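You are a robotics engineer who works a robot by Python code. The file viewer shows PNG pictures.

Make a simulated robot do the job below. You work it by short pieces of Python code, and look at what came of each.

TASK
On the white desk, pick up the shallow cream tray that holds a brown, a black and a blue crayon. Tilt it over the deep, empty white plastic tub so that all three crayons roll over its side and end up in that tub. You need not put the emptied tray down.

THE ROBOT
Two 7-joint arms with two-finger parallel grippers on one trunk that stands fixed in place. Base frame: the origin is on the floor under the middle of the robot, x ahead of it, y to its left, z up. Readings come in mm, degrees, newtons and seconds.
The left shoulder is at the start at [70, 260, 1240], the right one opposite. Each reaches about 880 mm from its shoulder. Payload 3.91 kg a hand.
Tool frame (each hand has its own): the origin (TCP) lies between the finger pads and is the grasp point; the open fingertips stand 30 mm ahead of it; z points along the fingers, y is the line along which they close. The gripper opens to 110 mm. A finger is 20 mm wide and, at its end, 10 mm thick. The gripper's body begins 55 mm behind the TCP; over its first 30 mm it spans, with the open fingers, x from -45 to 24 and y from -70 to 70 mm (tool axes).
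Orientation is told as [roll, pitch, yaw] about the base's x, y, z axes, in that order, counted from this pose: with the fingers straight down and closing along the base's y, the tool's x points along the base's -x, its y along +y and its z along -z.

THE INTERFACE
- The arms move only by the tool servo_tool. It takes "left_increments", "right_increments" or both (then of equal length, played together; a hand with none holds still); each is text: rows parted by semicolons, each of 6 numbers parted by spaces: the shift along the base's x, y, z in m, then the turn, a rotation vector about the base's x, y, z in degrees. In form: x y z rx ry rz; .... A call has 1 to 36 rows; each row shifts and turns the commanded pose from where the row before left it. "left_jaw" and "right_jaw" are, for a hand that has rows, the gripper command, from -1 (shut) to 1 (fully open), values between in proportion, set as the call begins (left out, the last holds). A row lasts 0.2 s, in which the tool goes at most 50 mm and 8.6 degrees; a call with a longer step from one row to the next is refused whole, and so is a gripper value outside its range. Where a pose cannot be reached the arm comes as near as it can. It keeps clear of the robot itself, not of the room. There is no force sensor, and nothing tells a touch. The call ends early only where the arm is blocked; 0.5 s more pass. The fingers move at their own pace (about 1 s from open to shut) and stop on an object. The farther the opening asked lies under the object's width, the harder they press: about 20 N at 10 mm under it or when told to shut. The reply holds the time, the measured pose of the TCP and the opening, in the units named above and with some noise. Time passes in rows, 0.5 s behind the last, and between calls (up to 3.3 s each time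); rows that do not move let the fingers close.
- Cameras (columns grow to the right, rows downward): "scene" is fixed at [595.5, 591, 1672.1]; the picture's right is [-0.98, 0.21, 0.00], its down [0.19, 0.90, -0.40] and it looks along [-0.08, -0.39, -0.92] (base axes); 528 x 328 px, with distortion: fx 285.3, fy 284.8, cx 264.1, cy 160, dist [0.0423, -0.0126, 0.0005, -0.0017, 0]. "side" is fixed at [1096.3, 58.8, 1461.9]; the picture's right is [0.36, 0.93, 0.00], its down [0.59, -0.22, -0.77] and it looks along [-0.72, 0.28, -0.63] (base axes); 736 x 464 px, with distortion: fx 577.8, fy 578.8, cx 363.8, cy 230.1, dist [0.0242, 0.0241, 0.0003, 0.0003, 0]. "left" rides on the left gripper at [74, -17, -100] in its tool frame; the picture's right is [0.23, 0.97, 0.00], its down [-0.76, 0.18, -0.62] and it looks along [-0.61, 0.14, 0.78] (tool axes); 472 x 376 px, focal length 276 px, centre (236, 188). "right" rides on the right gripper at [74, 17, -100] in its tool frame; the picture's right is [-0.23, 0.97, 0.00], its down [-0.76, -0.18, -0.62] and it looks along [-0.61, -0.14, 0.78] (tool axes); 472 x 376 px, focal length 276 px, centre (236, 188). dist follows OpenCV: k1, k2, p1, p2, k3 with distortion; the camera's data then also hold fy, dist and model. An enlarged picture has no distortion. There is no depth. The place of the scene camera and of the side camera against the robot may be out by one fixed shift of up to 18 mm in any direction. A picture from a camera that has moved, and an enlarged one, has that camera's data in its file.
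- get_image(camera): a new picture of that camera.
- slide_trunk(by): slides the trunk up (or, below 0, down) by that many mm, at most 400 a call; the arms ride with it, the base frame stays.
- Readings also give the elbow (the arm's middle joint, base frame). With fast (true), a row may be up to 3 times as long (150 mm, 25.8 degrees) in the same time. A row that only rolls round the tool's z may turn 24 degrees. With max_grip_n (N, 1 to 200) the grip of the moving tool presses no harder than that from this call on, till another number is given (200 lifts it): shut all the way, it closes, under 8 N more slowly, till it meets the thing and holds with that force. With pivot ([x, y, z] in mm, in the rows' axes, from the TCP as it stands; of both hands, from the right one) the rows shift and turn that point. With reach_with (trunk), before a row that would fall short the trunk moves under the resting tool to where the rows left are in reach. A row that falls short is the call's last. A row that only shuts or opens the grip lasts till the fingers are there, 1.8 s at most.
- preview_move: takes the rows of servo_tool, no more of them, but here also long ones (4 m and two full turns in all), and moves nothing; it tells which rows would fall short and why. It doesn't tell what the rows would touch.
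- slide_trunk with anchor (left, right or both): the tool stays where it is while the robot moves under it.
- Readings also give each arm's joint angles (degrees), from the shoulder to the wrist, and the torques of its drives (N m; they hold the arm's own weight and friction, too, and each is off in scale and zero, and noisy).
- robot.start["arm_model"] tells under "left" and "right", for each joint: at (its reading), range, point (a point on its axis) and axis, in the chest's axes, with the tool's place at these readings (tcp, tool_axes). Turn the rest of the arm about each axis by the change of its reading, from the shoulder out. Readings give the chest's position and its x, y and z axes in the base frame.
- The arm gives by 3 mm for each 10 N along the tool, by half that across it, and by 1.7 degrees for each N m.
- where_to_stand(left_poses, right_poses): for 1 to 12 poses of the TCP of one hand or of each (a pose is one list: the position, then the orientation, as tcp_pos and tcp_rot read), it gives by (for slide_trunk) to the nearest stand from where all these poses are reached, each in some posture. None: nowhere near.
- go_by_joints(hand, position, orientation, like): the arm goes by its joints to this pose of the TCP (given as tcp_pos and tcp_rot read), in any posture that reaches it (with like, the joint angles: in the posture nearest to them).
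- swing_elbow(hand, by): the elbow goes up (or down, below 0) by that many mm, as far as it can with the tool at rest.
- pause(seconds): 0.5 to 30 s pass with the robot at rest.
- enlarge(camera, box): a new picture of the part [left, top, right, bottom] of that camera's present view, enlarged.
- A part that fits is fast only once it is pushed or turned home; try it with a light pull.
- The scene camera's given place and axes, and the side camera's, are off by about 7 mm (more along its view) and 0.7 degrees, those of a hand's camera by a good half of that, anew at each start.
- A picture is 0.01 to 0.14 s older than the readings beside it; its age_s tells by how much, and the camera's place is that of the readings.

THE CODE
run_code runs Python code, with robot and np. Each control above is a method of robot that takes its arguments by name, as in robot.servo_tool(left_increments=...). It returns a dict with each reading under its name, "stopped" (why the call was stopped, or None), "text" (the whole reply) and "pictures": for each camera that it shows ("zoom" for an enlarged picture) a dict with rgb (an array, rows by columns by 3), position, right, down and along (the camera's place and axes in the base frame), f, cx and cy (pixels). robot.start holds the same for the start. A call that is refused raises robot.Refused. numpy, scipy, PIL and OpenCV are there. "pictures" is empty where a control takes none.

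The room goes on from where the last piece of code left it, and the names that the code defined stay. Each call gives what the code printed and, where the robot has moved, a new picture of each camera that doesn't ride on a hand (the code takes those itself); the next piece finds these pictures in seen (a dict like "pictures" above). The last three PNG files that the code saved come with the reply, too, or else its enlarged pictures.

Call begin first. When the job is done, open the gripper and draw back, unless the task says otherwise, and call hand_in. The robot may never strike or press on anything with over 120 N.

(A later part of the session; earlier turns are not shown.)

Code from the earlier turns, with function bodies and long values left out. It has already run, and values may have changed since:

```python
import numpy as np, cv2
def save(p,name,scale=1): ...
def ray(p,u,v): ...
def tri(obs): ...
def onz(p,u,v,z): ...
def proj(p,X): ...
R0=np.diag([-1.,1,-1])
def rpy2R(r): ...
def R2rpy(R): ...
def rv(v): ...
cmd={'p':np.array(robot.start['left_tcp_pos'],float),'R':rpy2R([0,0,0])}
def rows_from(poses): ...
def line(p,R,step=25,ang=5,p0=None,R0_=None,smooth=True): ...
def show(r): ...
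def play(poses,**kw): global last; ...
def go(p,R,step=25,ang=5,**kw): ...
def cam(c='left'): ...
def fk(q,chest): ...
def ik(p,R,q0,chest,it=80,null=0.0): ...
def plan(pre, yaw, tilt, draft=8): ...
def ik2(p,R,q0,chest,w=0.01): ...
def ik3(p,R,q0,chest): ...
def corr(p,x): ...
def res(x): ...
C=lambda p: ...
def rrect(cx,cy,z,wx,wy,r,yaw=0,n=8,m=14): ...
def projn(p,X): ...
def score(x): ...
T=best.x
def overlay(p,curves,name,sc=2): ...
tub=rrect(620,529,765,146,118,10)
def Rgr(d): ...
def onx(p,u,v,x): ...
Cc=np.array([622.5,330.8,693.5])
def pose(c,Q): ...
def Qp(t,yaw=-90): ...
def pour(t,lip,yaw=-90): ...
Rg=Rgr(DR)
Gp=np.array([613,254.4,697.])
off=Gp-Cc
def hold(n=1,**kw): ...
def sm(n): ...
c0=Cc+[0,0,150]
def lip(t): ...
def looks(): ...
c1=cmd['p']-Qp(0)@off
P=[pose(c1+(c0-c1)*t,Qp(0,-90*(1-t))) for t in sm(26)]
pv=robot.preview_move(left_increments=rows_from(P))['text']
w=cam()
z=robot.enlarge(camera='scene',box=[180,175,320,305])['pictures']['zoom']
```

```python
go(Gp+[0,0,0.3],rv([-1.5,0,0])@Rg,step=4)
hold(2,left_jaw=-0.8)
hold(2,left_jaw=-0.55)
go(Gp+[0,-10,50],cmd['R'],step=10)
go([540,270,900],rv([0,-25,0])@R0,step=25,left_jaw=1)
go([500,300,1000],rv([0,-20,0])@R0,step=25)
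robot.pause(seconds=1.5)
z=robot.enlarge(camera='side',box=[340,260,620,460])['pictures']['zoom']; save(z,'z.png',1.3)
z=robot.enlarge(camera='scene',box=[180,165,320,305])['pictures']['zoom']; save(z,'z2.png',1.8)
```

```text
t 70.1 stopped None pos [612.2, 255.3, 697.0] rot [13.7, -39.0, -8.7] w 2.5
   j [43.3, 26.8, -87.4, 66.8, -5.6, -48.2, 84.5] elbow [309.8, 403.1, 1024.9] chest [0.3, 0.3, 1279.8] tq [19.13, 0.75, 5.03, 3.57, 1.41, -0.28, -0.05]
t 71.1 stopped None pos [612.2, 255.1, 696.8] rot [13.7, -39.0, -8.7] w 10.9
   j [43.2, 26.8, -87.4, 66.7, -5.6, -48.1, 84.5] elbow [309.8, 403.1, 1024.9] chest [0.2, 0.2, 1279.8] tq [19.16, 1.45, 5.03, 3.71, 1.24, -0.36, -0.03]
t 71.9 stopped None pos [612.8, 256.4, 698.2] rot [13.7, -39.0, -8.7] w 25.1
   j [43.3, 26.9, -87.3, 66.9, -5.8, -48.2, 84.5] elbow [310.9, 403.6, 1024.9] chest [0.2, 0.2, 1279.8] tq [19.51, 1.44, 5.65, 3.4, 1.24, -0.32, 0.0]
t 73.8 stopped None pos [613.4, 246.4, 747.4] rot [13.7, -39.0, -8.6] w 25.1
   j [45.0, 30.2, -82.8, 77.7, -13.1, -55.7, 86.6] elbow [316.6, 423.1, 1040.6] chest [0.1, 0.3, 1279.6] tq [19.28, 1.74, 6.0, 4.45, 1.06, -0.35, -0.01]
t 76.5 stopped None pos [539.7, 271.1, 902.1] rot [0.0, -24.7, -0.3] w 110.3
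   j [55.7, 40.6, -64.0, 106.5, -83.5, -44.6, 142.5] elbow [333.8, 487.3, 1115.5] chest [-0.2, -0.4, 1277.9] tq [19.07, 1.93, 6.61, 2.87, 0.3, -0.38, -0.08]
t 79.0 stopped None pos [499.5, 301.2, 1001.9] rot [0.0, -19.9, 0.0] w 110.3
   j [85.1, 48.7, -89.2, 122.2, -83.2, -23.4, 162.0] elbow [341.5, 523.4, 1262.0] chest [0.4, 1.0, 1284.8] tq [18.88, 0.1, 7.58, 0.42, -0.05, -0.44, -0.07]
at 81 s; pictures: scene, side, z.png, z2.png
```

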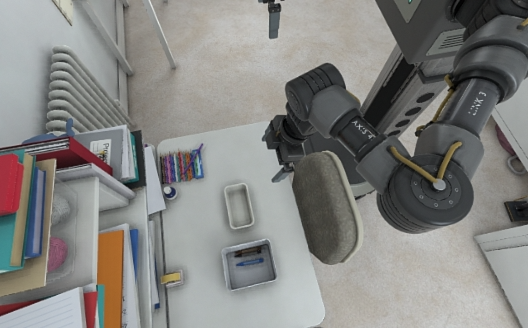

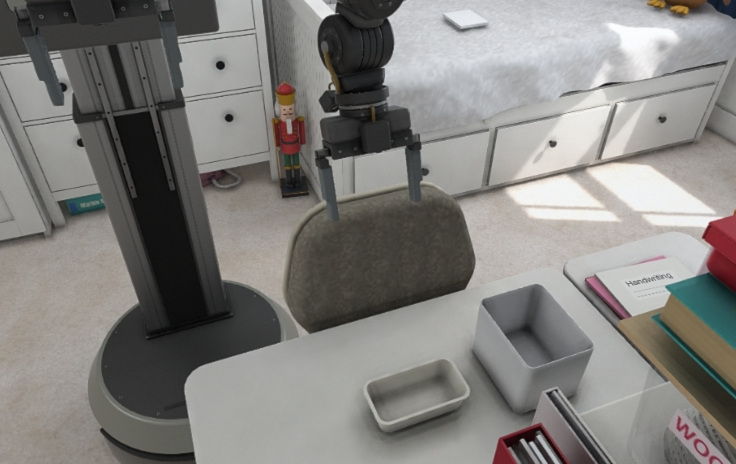

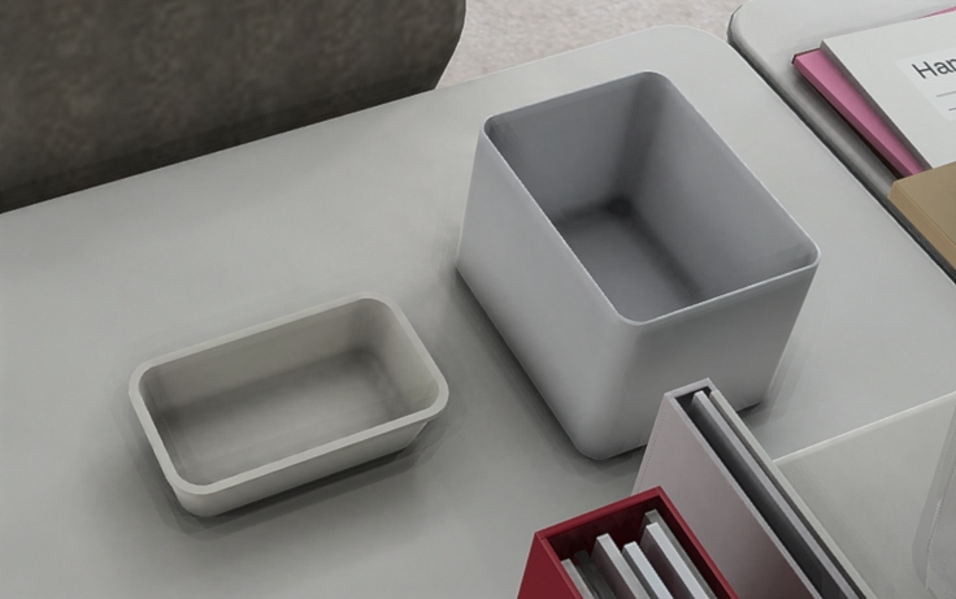

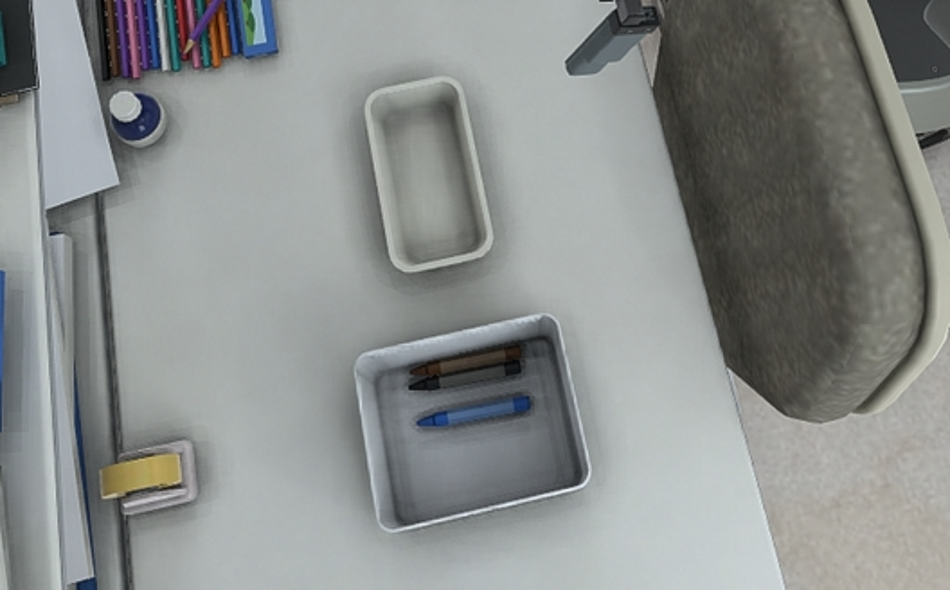

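Request:
hand_in()

```text
Handed in.
```

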